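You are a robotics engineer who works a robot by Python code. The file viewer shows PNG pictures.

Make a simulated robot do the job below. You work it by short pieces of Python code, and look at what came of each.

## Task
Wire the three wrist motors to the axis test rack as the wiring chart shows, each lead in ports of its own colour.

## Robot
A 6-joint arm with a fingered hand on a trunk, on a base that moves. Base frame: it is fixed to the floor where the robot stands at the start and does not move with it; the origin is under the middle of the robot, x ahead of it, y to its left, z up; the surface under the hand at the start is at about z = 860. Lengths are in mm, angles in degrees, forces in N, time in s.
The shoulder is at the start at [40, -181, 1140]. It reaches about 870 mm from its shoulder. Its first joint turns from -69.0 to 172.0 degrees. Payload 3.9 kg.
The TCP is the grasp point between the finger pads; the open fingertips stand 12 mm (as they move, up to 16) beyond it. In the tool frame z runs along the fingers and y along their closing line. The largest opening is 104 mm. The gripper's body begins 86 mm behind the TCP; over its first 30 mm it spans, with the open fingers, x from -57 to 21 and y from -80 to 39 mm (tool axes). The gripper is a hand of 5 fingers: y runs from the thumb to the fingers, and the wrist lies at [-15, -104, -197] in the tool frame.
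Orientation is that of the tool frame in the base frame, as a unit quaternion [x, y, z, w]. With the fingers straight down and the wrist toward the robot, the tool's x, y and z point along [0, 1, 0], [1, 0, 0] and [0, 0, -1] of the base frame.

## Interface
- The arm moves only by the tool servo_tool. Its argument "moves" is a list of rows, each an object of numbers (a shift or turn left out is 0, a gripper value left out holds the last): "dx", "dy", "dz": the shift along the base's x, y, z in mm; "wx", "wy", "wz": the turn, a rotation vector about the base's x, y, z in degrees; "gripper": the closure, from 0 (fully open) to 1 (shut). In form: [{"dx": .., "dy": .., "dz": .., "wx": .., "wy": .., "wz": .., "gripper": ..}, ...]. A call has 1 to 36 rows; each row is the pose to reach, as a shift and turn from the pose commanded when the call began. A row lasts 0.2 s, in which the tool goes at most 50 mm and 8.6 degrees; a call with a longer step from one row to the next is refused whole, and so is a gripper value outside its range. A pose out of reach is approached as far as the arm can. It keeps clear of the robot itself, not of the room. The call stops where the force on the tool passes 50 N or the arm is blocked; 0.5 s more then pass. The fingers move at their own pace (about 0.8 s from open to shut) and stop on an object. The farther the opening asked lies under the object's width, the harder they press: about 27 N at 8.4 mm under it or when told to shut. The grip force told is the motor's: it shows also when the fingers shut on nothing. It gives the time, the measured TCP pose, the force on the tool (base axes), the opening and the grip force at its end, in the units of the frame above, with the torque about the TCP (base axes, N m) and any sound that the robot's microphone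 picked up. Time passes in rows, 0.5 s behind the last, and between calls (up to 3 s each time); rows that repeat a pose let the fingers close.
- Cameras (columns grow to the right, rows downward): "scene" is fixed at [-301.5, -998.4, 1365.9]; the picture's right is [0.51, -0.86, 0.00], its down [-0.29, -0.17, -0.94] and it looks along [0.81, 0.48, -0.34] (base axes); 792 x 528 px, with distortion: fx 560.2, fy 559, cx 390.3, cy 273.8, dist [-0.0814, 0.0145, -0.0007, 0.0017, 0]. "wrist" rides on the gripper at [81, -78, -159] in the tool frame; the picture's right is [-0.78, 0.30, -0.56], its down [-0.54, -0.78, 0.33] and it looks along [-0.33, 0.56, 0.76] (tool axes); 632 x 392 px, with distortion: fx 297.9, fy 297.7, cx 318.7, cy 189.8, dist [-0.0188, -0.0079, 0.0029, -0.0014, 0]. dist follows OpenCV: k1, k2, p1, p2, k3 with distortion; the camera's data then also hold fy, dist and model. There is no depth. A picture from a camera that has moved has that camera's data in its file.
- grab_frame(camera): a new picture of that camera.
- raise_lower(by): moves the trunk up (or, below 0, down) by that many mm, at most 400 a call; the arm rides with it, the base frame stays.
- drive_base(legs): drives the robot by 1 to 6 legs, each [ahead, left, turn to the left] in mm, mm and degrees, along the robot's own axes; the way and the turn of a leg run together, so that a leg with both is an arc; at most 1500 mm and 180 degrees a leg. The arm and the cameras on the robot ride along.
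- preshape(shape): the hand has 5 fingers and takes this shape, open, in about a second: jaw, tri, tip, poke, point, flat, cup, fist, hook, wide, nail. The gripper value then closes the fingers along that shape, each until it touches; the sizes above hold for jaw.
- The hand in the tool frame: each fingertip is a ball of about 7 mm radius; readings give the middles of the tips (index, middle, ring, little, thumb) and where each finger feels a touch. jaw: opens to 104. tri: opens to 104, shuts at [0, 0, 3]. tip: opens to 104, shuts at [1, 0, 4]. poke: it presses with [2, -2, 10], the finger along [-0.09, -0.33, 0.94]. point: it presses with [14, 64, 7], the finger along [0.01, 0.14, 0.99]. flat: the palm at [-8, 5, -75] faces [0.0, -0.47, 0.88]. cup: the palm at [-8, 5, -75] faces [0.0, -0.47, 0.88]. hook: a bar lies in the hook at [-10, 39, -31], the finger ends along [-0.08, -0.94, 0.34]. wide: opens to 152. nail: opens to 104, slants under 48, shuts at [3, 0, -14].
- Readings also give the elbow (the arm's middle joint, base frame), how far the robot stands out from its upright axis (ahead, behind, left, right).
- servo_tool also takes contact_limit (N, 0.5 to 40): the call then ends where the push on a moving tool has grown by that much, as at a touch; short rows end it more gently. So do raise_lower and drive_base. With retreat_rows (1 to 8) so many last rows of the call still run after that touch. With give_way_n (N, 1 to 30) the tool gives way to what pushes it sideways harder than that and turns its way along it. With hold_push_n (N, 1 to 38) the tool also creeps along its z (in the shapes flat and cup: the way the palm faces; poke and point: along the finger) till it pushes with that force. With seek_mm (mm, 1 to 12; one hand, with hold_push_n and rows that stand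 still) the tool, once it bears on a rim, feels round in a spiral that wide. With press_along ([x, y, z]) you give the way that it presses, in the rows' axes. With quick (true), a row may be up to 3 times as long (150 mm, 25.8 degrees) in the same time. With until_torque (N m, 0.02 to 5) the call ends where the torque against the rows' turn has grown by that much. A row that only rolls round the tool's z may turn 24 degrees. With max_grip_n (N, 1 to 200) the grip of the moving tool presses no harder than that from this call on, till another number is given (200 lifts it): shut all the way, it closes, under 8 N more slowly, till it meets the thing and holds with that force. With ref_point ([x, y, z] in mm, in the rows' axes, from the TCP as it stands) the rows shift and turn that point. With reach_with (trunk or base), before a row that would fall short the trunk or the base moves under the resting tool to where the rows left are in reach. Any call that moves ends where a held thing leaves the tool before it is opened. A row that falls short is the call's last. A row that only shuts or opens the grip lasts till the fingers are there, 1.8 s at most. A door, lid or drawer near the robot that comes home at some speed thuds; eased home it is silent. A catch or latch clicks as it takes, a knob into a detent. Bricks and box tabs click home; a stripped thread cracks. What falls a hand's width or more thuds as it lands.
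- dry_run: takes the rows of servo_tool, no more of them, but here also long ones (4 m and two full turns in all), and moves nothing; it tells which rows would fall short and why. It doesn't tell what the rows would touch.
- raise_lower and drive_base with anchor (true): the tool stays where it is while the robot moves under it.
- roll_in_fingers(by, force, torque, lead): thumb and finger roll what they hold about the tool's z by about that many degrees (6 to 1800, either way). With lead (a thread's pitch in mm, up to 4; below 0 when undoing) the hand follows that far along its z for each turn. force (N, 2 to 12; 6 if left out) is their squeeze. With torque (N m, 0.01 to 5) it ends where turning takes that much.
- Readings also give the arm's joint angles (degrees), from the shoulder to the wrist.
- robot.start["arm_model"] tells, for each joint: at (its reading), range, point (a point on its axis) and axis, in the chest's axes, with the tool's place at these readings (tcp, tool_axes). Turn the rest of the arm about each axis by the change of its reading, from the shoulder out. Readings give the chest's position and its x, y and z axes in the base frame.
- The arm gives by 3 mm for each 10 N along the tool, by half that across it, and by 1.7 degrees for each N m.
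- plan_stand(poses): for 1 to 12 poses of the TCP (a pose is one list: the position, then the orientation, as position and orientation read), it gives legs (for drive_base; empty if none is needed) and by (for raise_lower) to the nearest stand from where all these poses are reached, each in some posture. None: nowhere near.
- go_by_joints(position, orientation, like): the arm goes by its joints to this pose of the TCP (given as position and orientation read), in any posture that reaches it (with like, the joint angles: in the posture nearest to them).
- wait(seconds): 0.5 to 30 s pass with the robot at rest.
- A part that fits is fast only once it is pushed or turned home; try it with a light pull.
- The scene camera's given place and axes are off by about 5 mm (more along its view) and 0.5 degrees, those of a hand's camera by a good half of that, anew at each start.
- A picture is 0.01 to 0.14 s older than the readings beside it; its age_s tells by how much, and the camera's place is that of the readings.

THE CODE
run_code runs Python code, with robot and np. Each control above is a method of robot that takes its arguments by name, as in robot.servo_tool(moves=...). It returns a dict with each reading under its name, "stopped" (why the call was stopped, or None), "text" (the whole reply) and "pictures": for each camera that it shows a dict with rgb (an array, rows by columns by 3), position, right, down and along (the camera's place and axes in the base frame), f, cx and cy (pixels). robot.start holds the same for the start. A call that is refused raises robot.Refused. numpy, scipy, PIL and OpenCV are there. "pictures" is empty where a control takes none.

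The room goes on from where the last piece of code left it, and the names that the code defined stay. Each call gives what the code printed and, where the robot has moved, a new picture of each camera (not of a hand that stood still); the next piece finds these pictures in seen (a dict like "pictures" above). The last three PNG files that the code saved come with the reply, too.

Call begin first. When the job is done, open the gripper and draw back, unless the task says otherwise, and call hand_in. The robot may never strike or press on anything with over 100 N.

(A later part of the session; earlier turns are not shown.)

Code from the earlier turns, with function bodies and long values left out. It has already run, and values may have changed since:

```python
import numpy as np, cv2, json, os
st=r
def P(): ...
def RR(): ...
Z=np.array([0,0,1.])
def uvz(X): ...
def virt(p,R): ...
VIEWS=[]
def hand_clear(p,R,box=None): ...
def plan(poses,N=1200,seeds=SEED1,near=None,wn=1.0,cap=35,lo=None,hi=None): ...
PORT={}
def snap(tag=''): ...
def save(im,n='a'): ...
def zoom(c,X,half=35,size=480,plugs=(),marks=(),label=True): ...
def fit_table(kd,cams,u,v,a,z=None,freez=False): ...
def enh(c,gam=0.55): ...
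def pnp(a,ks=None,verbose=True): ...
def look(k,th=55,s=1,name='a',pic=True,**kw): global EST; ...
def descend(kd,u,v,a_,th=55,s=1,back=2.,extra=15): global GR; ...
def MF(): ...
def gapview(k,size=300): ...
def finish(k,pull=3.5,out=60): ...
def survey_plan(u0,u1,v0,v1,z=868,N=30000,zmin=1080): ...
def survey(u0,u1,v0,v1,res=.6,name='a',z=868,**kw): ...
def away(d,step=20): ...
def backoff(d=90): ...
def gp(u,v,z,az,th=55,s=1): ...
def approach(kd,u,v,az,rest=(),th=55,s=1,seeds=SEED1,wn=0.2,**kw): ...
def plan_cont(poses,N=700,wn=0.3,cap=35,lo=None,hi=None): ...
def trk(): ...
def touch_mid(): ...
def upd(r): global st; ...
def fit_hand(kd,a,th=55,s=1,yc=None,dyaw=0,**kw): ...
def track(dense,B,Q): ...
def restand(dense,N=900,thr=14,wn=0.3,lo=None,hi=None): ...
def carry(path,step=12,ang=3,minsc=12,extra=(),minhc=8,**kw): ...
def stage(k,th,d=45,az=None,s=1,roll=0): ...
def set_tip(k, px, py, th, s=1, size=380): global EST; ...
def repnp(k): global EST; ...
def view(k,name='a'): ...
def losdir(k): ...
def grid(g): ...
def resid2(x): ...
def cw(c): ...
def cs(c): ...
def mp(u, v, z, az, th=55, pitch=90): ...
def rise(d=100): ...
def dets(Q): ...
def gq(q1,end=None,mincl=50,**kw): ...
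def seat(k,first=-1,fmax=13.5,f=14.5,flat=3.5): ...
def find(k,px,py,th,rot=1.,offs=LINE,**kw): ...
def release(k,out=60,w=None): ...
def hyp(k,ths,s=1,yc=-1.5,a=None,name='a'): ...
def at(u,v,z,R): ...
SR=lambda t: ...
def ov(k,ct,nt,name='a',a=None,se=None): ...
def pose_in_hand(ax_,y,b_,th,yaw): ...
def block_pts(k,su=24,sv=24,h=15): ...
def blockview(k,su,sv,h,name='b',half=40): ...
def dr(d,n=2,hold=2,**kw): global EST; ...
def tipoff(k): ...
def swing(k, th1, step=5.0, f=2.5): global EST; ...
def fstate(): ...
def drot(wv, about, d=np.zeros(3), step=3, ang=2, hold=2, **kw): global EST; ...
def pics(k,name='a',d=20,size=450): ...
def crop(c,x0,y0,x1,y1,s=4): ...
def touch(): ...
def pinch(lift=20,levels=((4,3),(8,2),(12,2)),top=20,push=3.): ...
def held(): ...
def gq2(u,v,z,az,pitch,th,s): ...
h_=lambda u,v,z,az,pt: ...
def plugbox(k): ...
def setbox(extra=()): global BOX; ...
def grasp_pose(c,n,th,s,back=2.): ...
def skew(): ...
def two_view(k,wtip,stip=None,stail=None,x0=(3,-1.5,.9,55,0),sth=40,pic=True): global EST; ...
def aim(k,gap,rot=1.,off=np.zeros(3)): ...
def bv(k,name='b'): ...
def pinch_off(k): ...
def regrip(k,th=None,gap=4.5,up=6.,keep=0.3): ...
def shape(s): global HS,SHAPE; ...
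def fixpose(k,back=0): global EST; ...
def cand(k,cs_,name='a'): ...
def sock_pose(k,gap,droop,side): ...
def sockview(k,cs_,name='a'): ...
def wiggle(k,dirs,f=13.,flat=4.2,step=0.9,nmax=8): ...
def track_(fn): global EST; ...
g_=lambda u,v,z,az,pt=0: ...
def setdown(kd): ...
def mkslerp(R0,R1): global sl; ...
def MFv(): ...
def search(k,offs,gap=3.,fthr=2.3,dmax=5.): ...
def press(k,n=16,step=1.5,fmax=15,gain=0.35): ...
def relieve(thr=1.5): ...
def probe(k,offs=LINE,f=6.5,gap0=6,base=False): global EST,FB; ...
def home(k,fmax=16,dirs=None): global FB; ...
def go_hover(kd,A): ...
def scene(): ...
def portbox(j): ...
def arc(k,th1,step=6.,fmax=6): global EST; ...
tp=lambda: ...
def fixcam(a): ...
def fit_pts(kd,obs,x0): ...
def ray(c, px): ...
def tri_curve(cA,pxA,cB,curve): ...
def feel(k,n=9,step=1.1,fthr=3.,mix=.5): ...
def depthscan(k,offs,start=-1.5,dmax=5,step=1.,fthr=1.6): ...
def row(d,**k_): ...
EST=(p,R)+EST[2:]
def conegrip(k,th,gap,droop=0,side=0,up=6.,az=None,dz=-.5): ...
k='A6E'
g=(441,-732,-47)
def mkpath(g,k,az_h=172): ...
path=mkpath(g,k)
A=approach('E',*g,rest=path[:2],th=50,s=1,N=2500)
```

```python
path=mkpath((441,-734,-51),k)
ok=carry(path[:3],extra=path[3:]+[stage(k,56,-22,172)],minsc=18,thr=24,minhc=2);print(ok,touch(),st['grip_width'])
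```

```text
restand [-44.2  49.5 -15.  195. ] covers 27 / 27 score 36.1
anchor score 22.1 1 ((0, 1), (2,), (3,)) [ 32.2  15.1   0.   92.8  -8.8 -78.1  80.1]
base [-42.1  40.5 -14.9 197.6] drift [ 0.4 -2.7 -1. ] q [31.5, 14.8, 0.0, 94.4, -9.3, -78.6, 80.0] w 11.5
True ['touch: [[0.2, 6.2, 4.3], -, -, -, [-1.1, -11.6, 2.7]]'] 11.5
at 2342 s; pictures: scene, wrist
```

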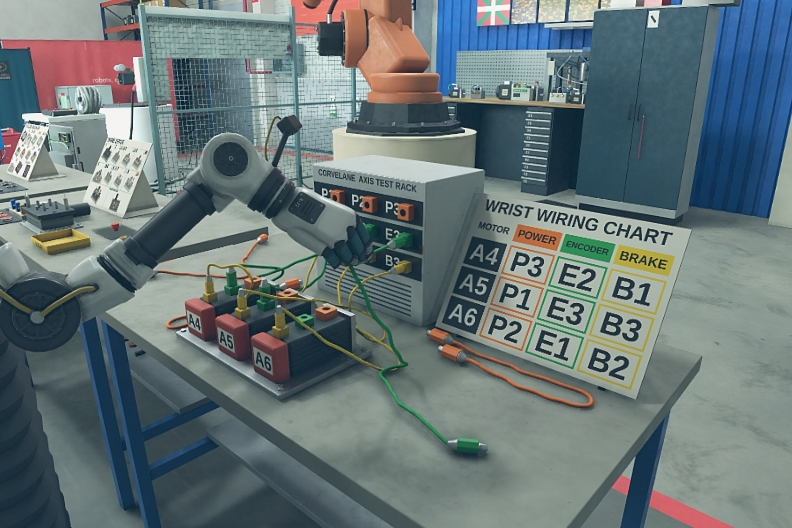

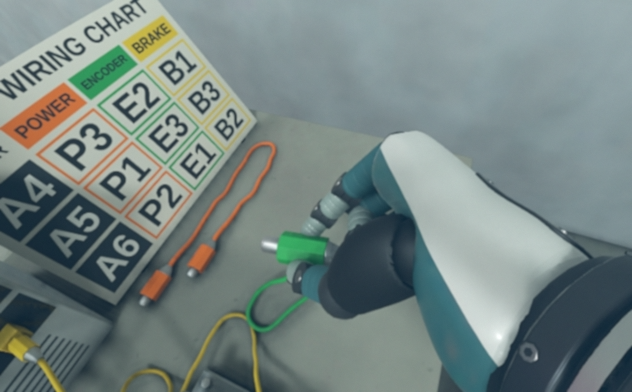

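```python
ok=carry(path[3:],extra=[stage(k,56,-22,172)],minsc=18,thr=24,minhc=2);print(ok,touch(),st['grip_width'])
look(k,th=50,pic=False);hyp(k,(40,50,60),yc=None)
```

```text
p [399.5, -405.1, 1030.3] F [-0.16, 0.12, -0.44] T [0.04, -0.01, -0.01] w 11.4 gf 14.1 q [23.2, 21.1, 0.0, 98.6, 63.8, -75.2, -105.5] 
   > touch: [[1.6, 7.8, 4.1], -, -, -, [0.5, -12.2, 3.2]]
True ['touch: [[1.6, 7.8, 4.1], -, -, -, [0.5, -12.2, 3.2]]'] 11.4
pnp ['A4P', 'A5P', 'A6E', 'A6P'] shift uvz [0.2 2.9 1.1] [0.03, 0.03, -0.12] res 0.9
fit [ 0.7 -3.1  1.1 49.8 -5.1] tip-port uvz [ 1.4 -1.9 40.1] axis err [5.5 1.6 0. ]
40 [ 0.4 -2.5  1.  40.  -3.4]
50 [ 0.7 -3.1  1.1 49.8 -5.1]
60 [ 1.7 -3.2  1.1 59.7 -7.5]
at 2358 s; pictures: scene, wrist, a.png
```

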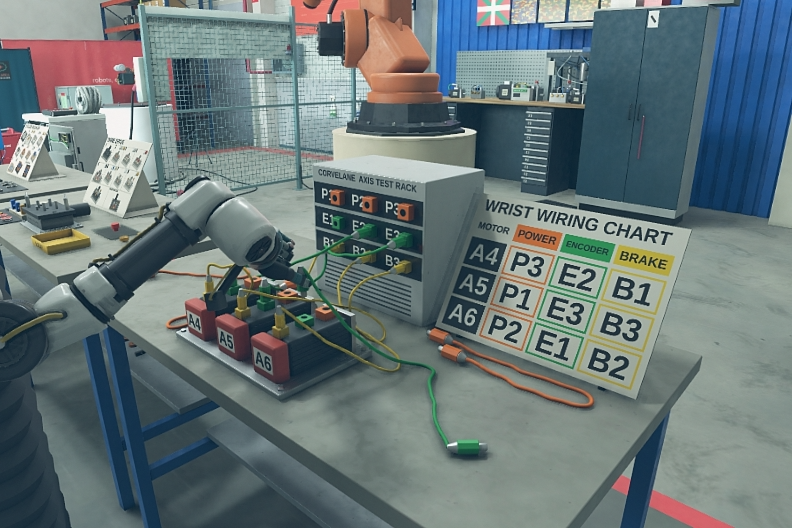

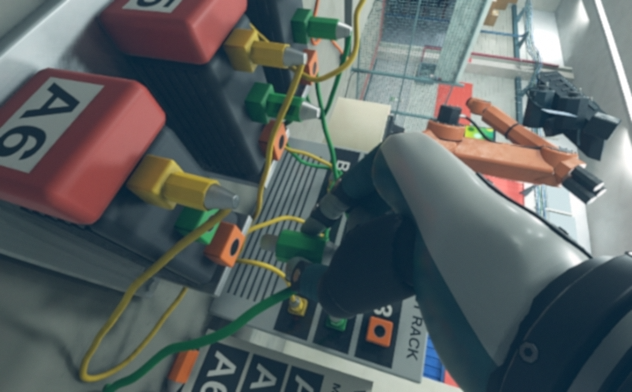

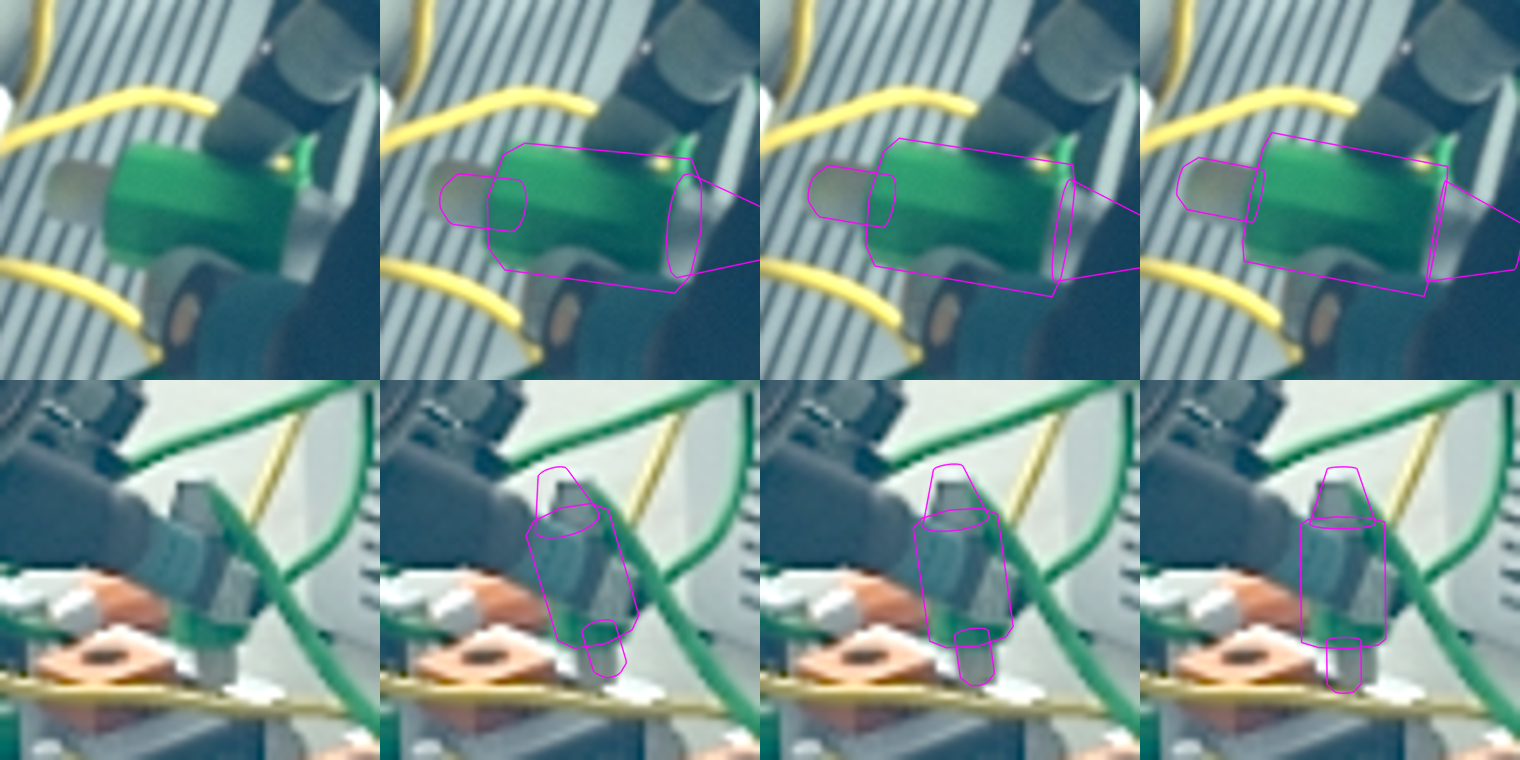

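```python
two_view(k,(48,186),(216,308),(192,103),x0=(1,-2.5,1,51,-5),sth=6)
a=VIEWS[-1];cv=dict(virt(*EST[:2]),rgb=a['rgb']);se=scene()
curve=[(245,290),(262,292),(280,295),(300,297),(320,300),(340,305),(355,310),(380,325)]
for px in((287,105),(276,140),(266,178),(259,212)):
    X_,d_=tri_curve(cv,np.array(px,float),se,curve);print(uvz(X_),round(d_,1))
print([(j,uvz(PORT[j])) for j in('A6E','A6P','A5P','A4P')])
save(np.hstack([zoom(enh(cv,.7),PORT[k]+20*Z,75,600,marks=[PORT[k],PORT['A6P']]),zoom(enh(se,.8),PORT[k]+20*Z,130,600,marks=[PORT[k],PORT['A6P']])]),'b')
```

```text
fit [ 1.6 -2.7  1.3 51.7 -5.3  0.   0.2] res [-0.1 -0.1  0.  -0.2 -0.2 -0.9  0.2 -0.3  0.3  0.1 -0.1  0.1  0.3]
[ 474.1 -203.4  974.6] 0.0
[ 500.4 -223.3  966.3] 0.0
[ 543.  -242.3  953.3] 0.0
[ 529.9 -284.   966.1] 0.0
[('A6E', array([ 473.1, -320.9,  959.5])), ('A6P', array([ 525.1, -321.5,  959.5])), ('A5P', array([ 526.4, -206.5,  959.5])), ('A4P', array([527.8, -91.6, 959.5]))]
at 2358 s; pictures: a.png, b.png
```

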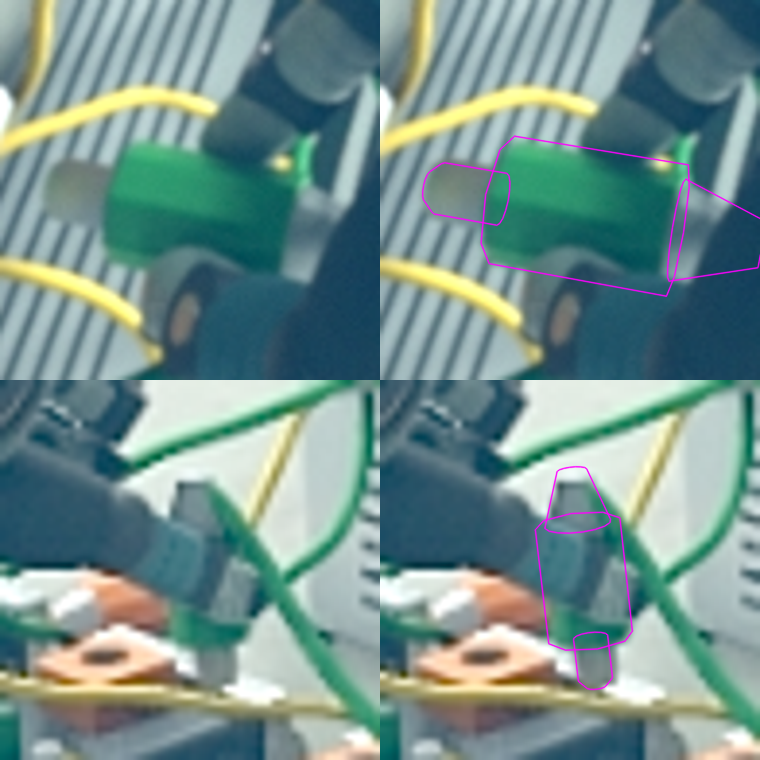

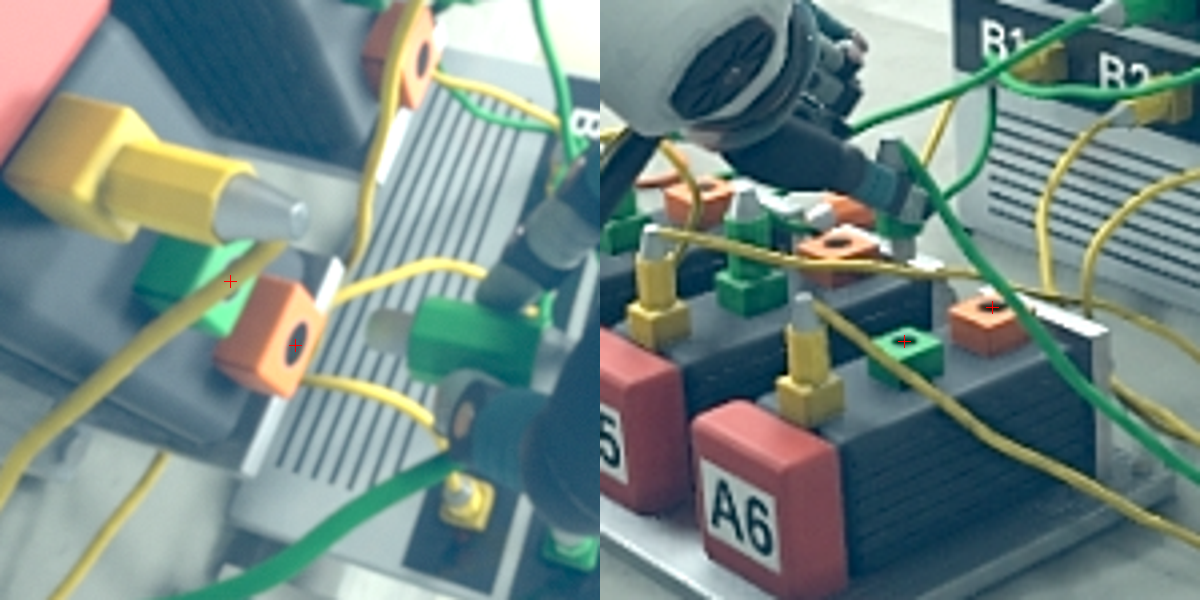

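```python
p,R,ob=pnp(a,ks=['A4P','A5P','A6P']);EST=(p,R)+EST[2:]
two_view(k,(48,186),(216,308),(192,103),x0=(1,-2.5,1,51,-5),sth=6,pic=False)
aim(k,6);print(MF(),hand_clear(EST[0]-19*Z,EST[1]));bv(k)
```

```text
pnp ['A4P', 'A5P', 'A6P'] shift uvz [-0.   2.2  0.9] [0.1, -0.08, 0.03] res 0.2
fit [ 2.1 -3.   2.  50.8 -3.8  0.2  0.1] res [-0.  -0.  -0.3 -0.  -0.5 -0.6  0.4 -0.6  1.  -0.   0.2  0.7  0.2]
aim rot [ 4.  1. -0.] shift [ -1.8   2.2 -32.6]
[ 0.3  0.1 -0.8] (np.float64(13.287651059378067), 9)
at 2360 s; pictures: scene, wrist, b.png
```

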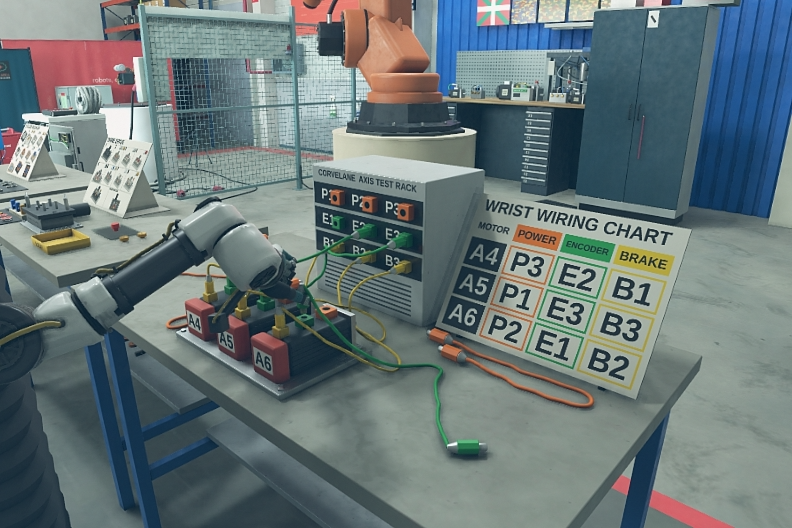

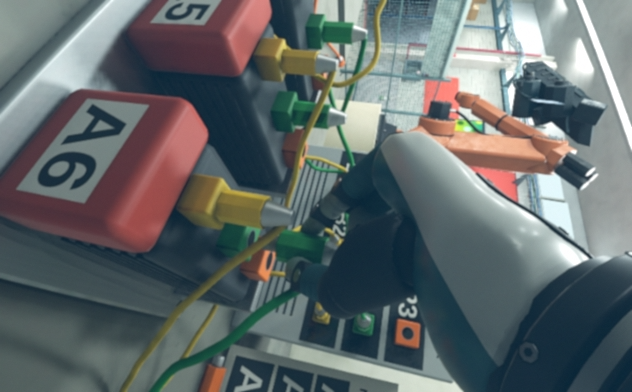

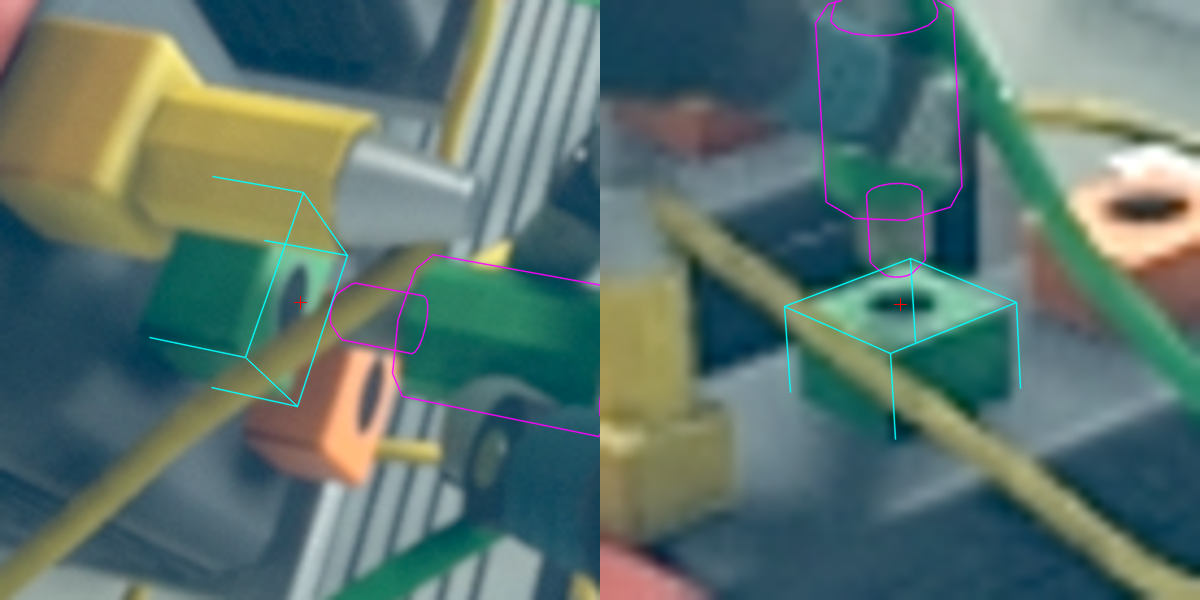

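```python
print(probe(k,[(-1,0),(-2.8,0),(.8,0),(-1,1.8),(-1,-1.8),(2.6,0),(-4.6,0)]))
```

```text
off (-1, 0) [-0.3, -0.1, 0.0, 0.8] lat [-0.5 -0.7  0. ]
True
-0.4:2.1(0.2,-0.2) 0.9:3.0(-0.2,-0.4) 1.2:4.4(-0.7,-0.9) 2.4:3.5(-0.1,-0.8) 4.6:5.1(-0.4,-0.3) 4.0:5.6(-0.1,-0.5) 6.6:7.5(-1.1,-0.9)
['touch: [[-0.4, 8.6, 4.1], -, -, -, [0.0, -12.3, 3.6]]']
True
at 2371 s; pictures: scene, wrist, b.png
```

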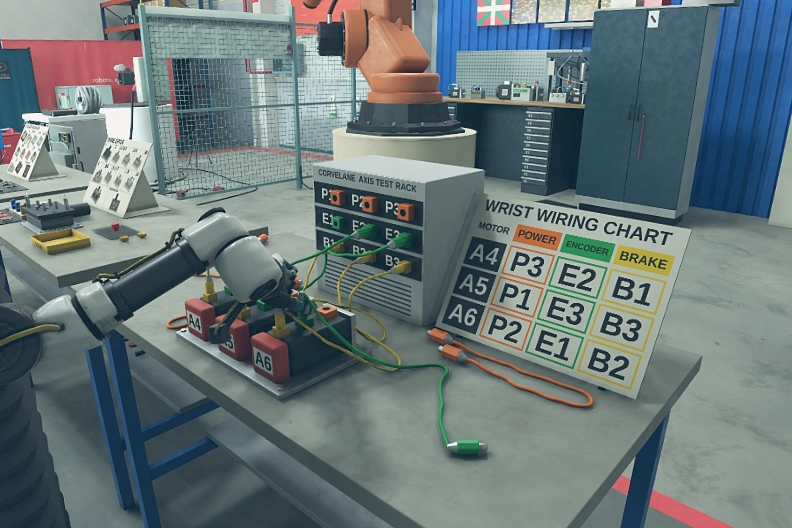

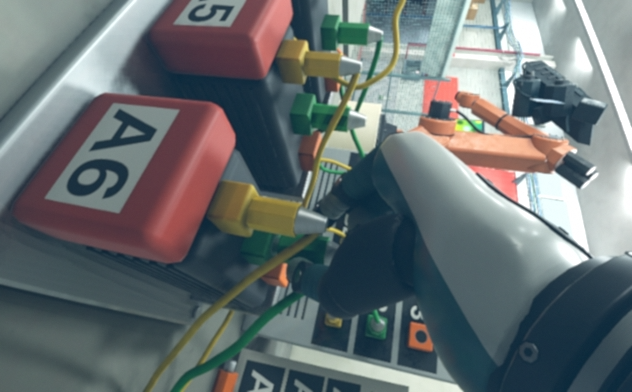

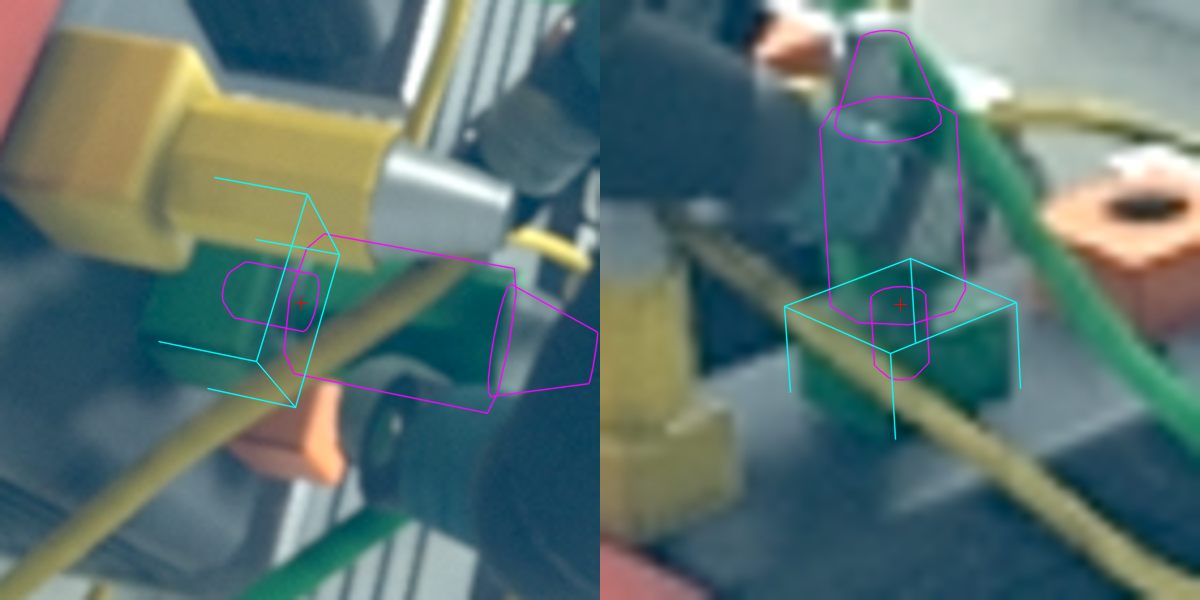

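```python
regrip(k,th=52,gap=4.8,up=6.5);print(touch())
```

```text
pinch rel port [-1.  -0.3 20.4]
[ 0.2 -0.   0.4] []
clear (np.float64(22.029651949290546), 0)
[-0.6  0.2  0.2] None
4 8.2 4.4 [-0.2  0.1  0.3] [ 0.7 22.3  1.4] [0.6 0.8 3.6]
8 9.3 4.7 [0.  0.4 1.1] [ 1.2 22.   1. ] [0.3 0.9 3.8]
['touch: [[1.3, 8.0, 5.9], -, -, -, [-0.1, -4.2, 4.9]]']
at 2380 s; pictures: scene, wrist, a.png
```

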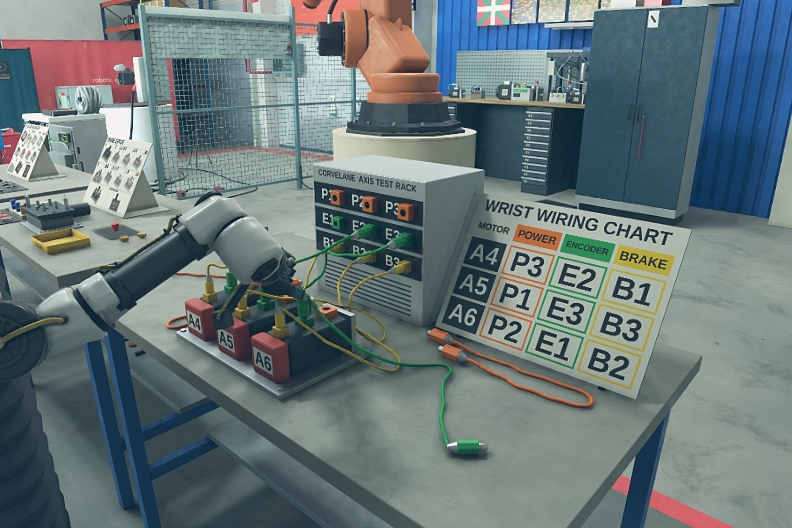

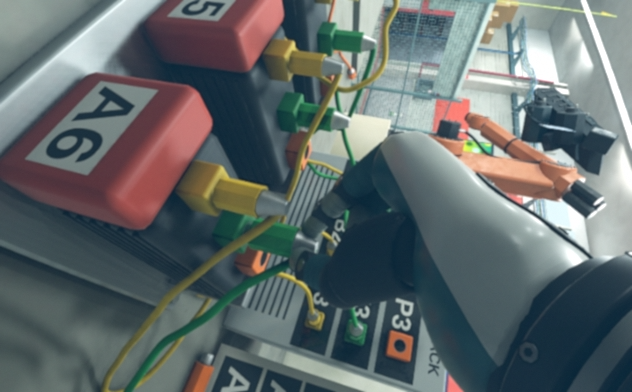

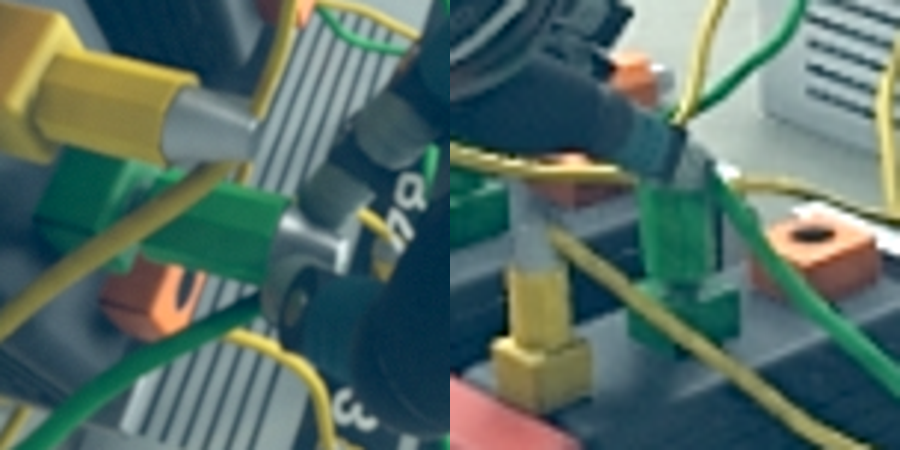

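```python
print(home(k))
```

```text
[-0.4  0.2  1.1] [ 1.2 22.   1. ] [0.3 0.9 3.8]
0.5:2.8(-0.4,-0.3) 0.3:4.5(-0.2,0.3) 0.7:5.3(-0.2,0.7) 2.1:6.8(0.1,0.8) 2.6:7.8(-0.7,0.6) 4.1:9.0(-0.5,0.8) 2.9:10.8(-1.0,0.6) 3.3:11.9(-0.9,0.4) 4.5:13.4(-1.1,0.9) 5.0:15.4(-1.6,0.5) 5.1:16.6(-1.0,0.5)
[ 6.5 22.1  2.2] [-2.   2.   3.2] ['touch: [[1.9, 10.6, 5.7], -, -, -, [-3.3, -4.5, 5.6]]']
[-0.1 -1.   0. ] 0.0:15.7(-1.5,1.0) -0.1:15.7(-1.7,1.2) 3.1:11.1(-1.5,1.7) ['heard: snap']
[-0.   0.3  0.8] []
p [350.4, -393.9, 1035.7] F [0.28, 0.16, 0.16] T [0.0, 0.04, 0.01] w 35.5 gf 0.1 q [15.6, 29.9, 0.0, 107.8, 72.6, -73.2, -103.1] 
True
at 2401 s; pictures: scene, wrist, a.png
```

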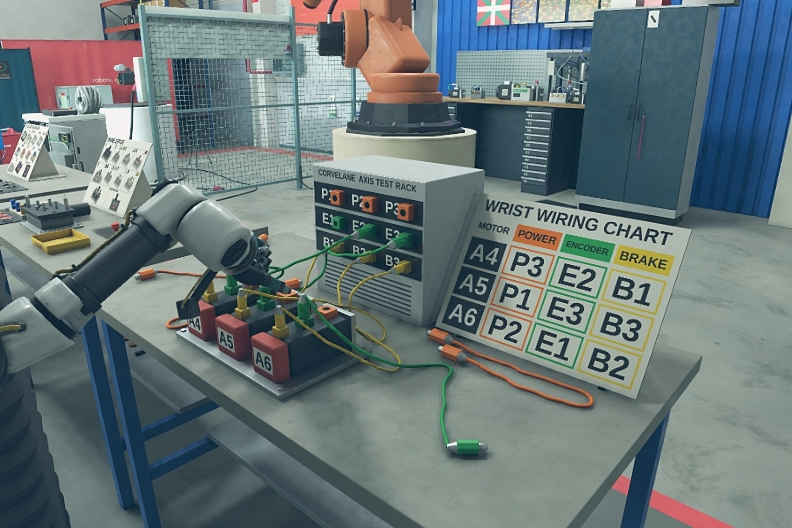

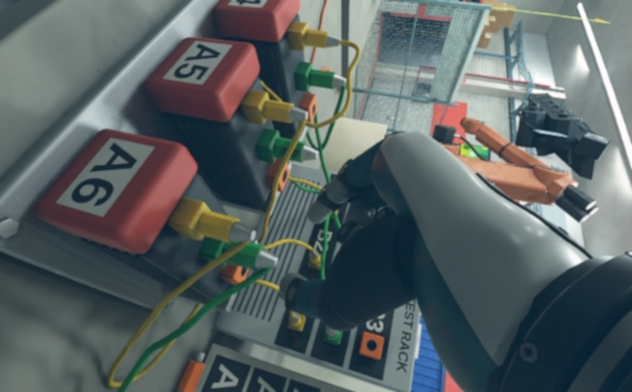

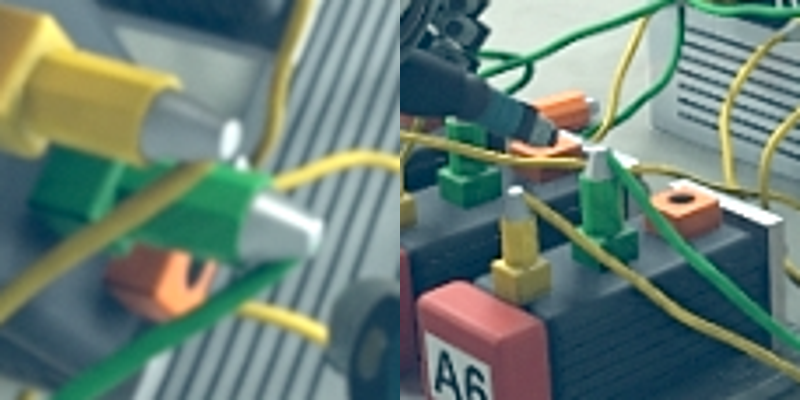

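```python
k='E1';se=scene();x,_=fit_table('E',[se],465,-676,-59);print(x)
g=tuple(x[:3])
def mkpath2(g,k):
    return [gp(g[0]+10,g[1]+25,960,g[2]+12,50),gp(540,-560,1050,-25,52),gp(600,-420,1110,-8,55),gp(630,-270,1120,0,55),gp(645,-160,1100,0,55),stage(k,55,25)]
path=mkpath2(g,k);print([int(hand_clear(*x)[0]) for x in path])
A=approach('E',*g,rest=path[:2],th=50,s=1,N=2500)
plan(path[2:]+[stage(k,62,-22)],N=1500,wn=.1);plan(path[4:]+[stage(k,62,-22)],N=1500,wn=.1);print()
```

```text
[ 464.5 -680.3  -56.5  871. ]
[97, 158, 110, 90, 73, 55]
hand clear [ 8. 12.]
stand [ 12.3 -24.2 -14.6 111.5] score 22.3 q0 [ 53.1  14.    0.   50.8 -42.6 -92.  129.5] q1 [ 46.7   4.2   0.   73.5 -38.6 -87.6 101.8]
stand [  7.8 284.1   3.1 195. ] score 32.5 q0 [ 52.6  41.3   0.   40.2  -4.6 -58.9  88.3] q1 [ 55.9  11.4   0.   39.  -30.6 -68.9  99.7]
stand [ 10.  387.6  15.3 195. ] score 37.7 q0 [ 16.8  55.8   0.   81.   11.5 -76.5 110.5] q1 [ 46.2  36.2   0.   44.6 -10.9 -67.3  95.8]
at 2401 s; pictures: none, as the robot has not moved
```

```python
rise(100)
go_hover('E',A)
descend('E',*g,th=50,s=1,back=2.)
```

```text
path score 29.4 endq [ 23.5  34.9   0.  114.6  76.  -78.8 -90.1] hand clear [56.  0.]
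repose clear 48 ['J', 'D', 'T']
repose clear 48 ['J', 'D', 'T']
repose clear 76 ['J', 'D', 'T', 'J']
  q err 0.3
  q err 0.3
p [289.5, -748.1, 1102.5] F [-0.05, 0.21, -0.29] T [-0.03, -0.03, 0.02] w 35.5 gf 0.1 q [54.9, 16.8, 0.0, 63.7, -42.0, -101.4, 117.9] 
base [  7.7 -17.6 -15.  111.4]
path score 14.8 endq [ 52.2  10.6   0.   32.1 -45.8 -79.4 144.9] hand clear [48. 12.]
plug [ 464.1 -681.6  -47.7  871. ]
plug [ 464.9 -680.2  -48.7  871. ]
at 2425 s; pictures: scene, wrist, a.png
```

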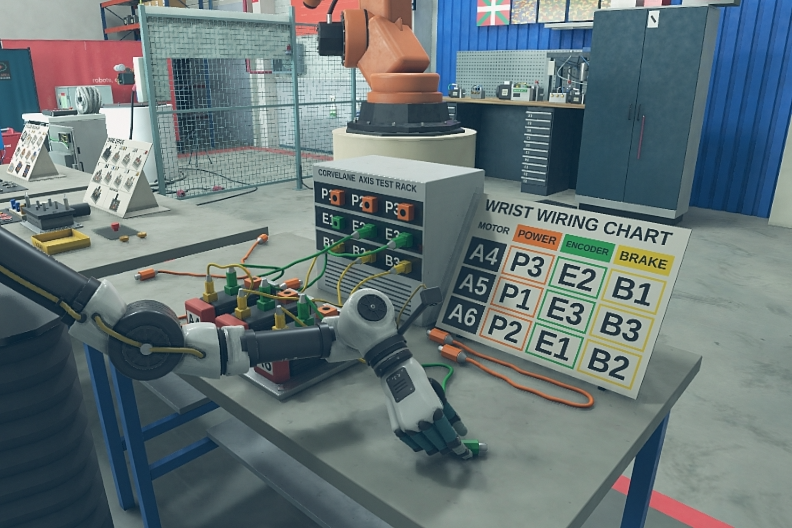

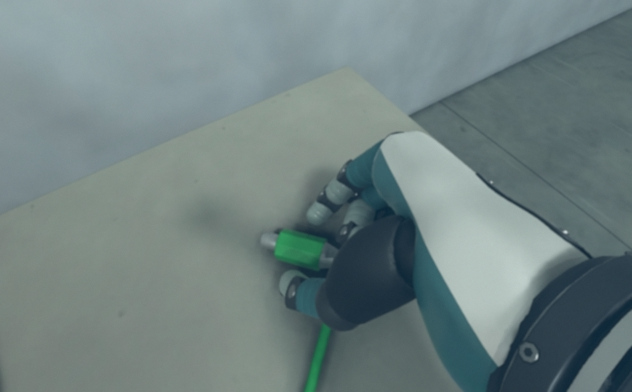

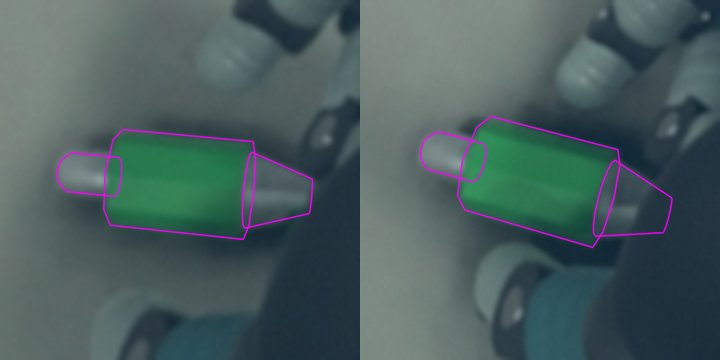

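```python
GR['back']=4.;pinch(top=14,push=0)
```

```text
touch z [870.3 904.9 872.8] ['touch: [[-5.1, 25.3, 10.7], -, -, -, -]'] [1.1, -0.6, 1.6]
4 16.0 4.6 874.4 [ 0.7 31.4  1.2] [ 0.4 -2.4  3.4]
8 14.3 7.2 874.3 [ 1.3 30.4  2.2] [ 0.  -1.9  2.9]
12 11.5 11.7 874.4 [ 2.1 30.   1.5] [ 1.3 -1.4  4.2]
13.0 12.5 13.4 877.5 [-0.3 28.6  1.4] [ 2.  -2.6  3.5]
14 13.0 13.7 877.5 [ 0.2 27.8  1.1] [ 1.7 -2.2  3.6]
[ 0.2 27.8  1.1] [ 1.7 -2.2  3.6]
p [319.2, -752.7, 896.5] F [0.3, 0.16, -0.38] T [0.0, 0.03, -0.02] w 13.0 gf 14.2 q [43.0, 14.2, 0.0, 46.5, -39.2, -75.9, 136.0] 
   > touch: [[1.3, 7.9, 4.3], -, -, -, [1.4, -10.7, 2.8]]
in hand [ 3.3 -3.4  1.  50.   2.1]
['touch: [[0.9, 8.2, 3.8], -, -, -, [1.0, -10.1, 3.1]]'] 13.0 14.1
at 2439 s; pictures: scene, wrist, a.png
```

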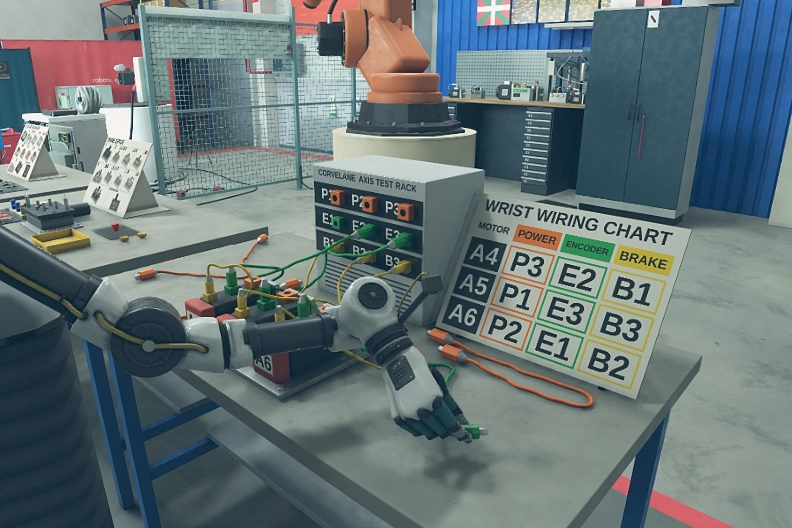

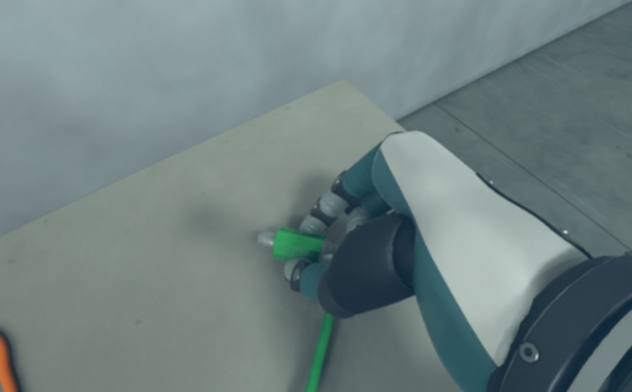

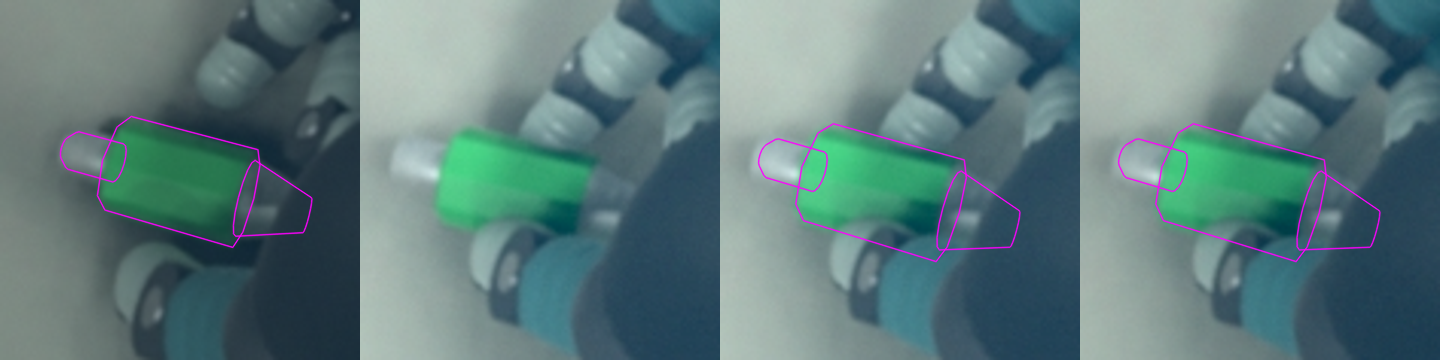

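```python
path=mkpath2((465,-680,-49),k)
ok=carry(path[:2],extra=path[2:]+[stage(k,62,-22)],minsc=18,thr=24,minhc=2);print(ok,touch(),st['grip_width'])
a=snap();p,R=P(),RR();EST=(p,R)+EST[2:];hyp(k,(50,65,80),yc=None)
```

```text
restand [-44.7 155.1  11.4 195. ] covers 16 / 16 score 27.4
anchor score 19.8 1 ((3,), (2,), (0, 1)) [ 39.3  47.6   0.   37.9  -9.7 -59.8 117.1]
base [-41.8 154.2  11.3 191.3] drift [-0.  -3.1 -0.9] q [35.2, 49.2, 0.0, 44.4, -6.4, -63.5, 117.2] w 13.3
True ['touch: [[0.9, 9.1, 4.0], -, -, -, [1.7, -10.9, 3.3]]'] 13.3
50 [ 3.  -3.4  1.  50.   1.7]
65 [ 4.7 -4.   1.2 64.9 -4.7]
80 [ 5.  -8.4  1.  80.  -1. ]
at 2455 s; pictures: scene, wrist, a.png
```

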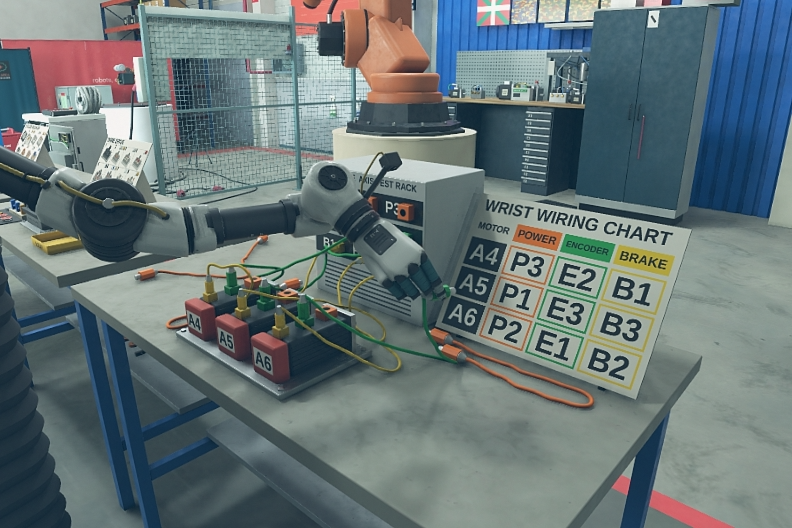

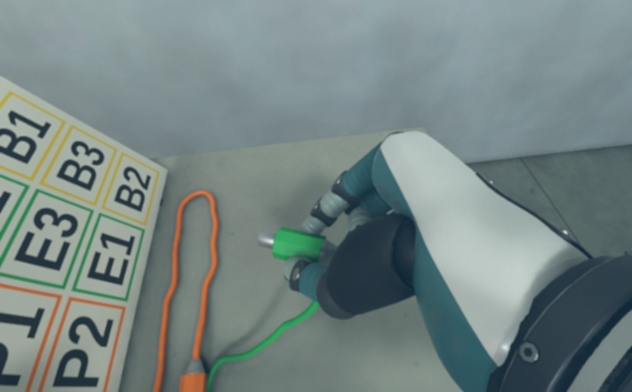

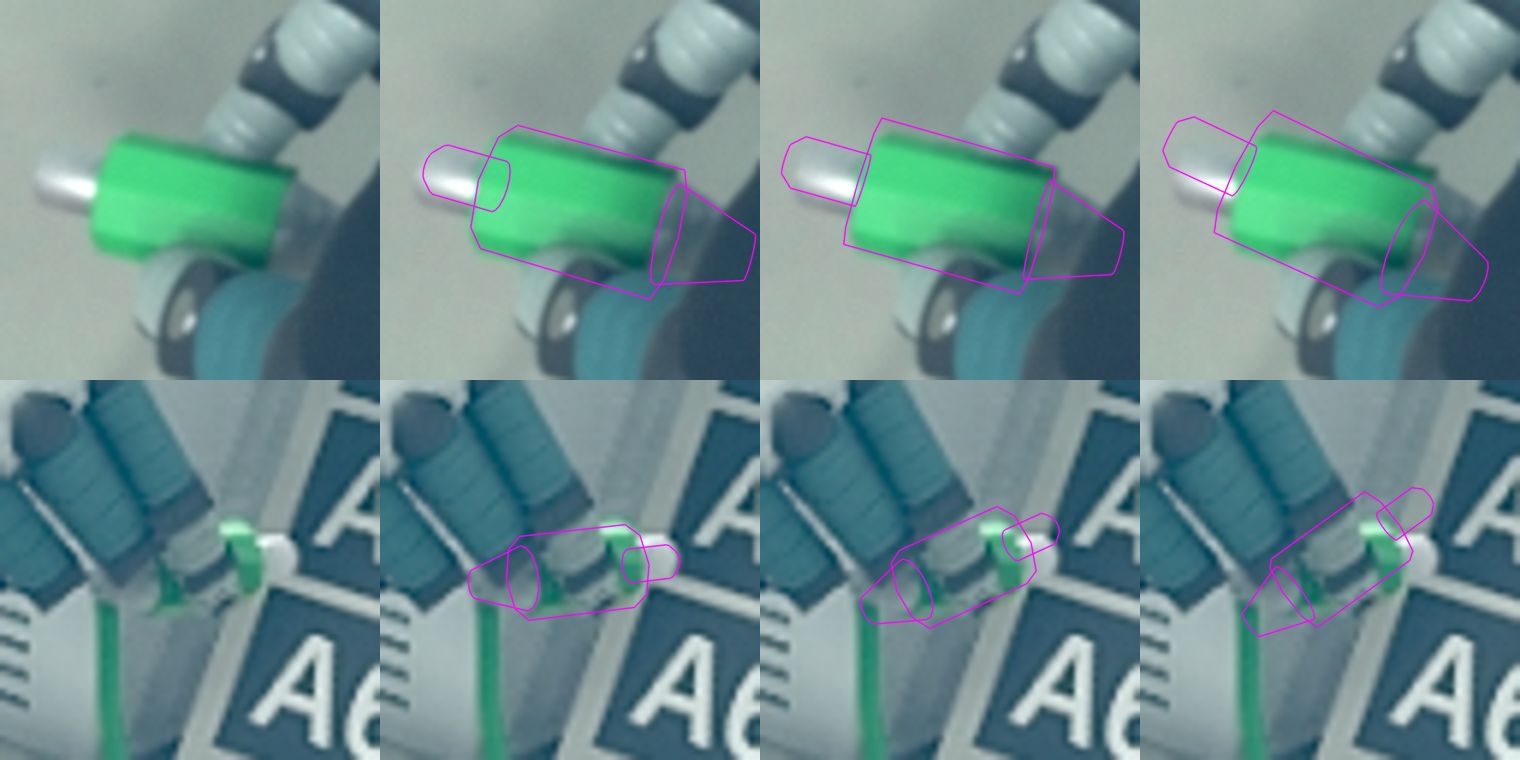

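```python
ok=carry(path[2:],extra=[stage(k,58,-22)],minsc=18,thr=24,minhc=2);print(ok,touch(),st['grip_width'],MF())
look(k,th=55,pic=False);hyp(k,(50,58,66),yc=None)
```

```text
p [628.3, -260.0, 1049.9] F [-0.14, -0.66, -0.07] T [-0.04, 0.0, 0.03] w 13.3 gf 14.3 q [41.3, 7.4, 0.0, 64.8, -36.7, -80.1, 107.9] 
   > touch: [[0.6, 8.6, 4.0], -, -, -, [-0.5, -11.2, 3.0]]
True ['touch: [[0.6, 8.6, 4.0], -, -, -, [-0.5, -11.2, 3.0]]'] 13.3 [-0.  -0.7 -0.1]
pnp ['E1', 'P1', 'P2'] shift uvz [-1.5 -0.7  0. ] [-0.05, 0.02, -0.03] res 0.2
fit [ 3.6 -3.9  1.1 55.  -5.9] tip-port uvz [-27.2   5.2  -2. ] axis err [ 0.   0.1 -6.3]
50 [ 2.9 -3.6  1.  50.1 -3.8]
58 [ 3.5 -4.3  1.  58.2 -6.5]
66 [  4.6  -4.5   1.1  66.  -10.9]
at 2465 s; pictures: scene, wrist, a.png
```

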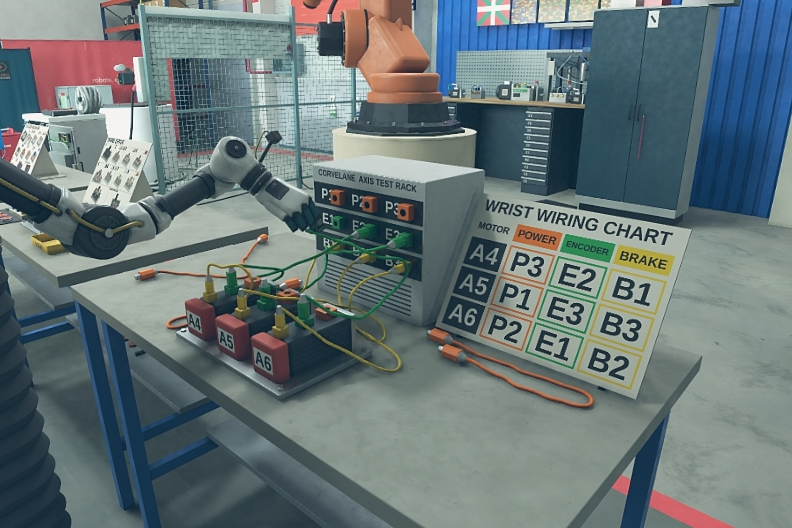

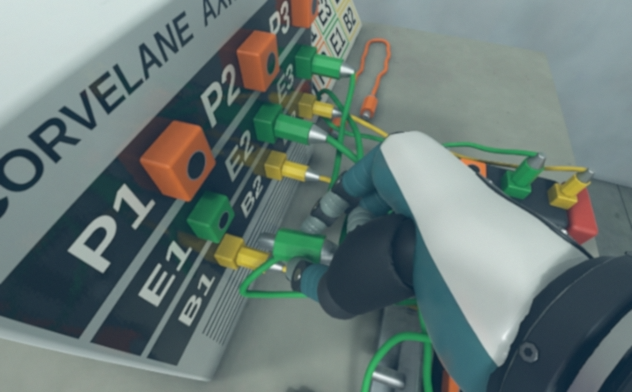

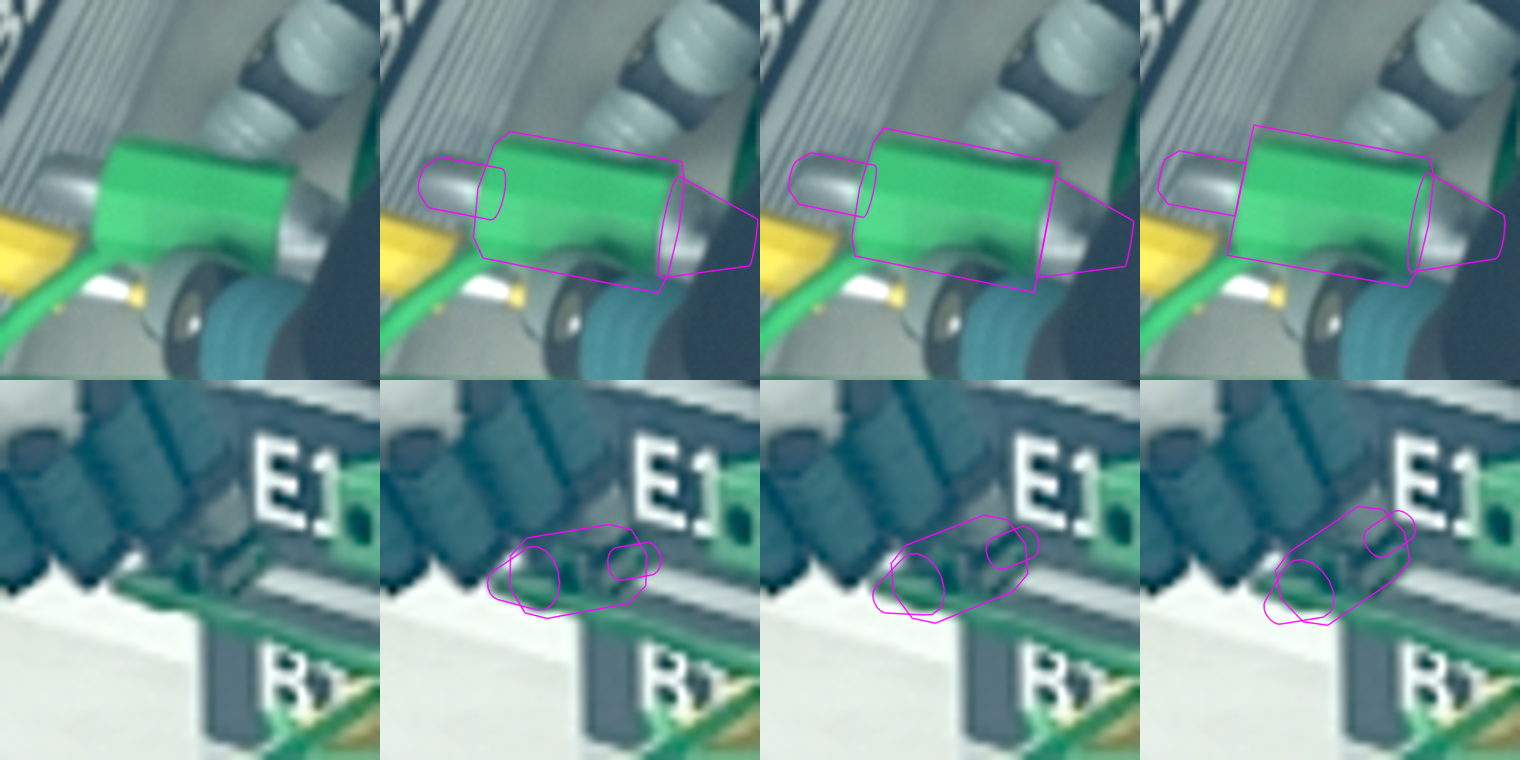

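```python
two_view(k,(38,180),None,(114,198),x0=(3,-2.8,1,52,-4),sth=4)
aim(k,6);fixpose(k);print(uvz(tipoff(k)));bv(k)
```

```text
fit [ 3.5 -3.2  0.9 51.6 -3.4 -0.1 -0.1] res [ 0.2 -0.1  0.4  0.4  0.2 -0.5 -0.1 -0.1  0.1 -0.4 -0.1]
aim rot [-0.  -3.3 -3.8] shift [21.3 -4.6  3.7]
pnp ['E1', 'P1', 'P2', 'P3'] shift uvz [-2.3 -1.1 -0.2] [-0.12, 0.06, -0.01] res 0.6
vs dead reckoning [-0.5  0.5  0.5]
[-6.5  0.5  0.4]
at 2467 s; pictures: scene, wrist, a.png, b.png
```

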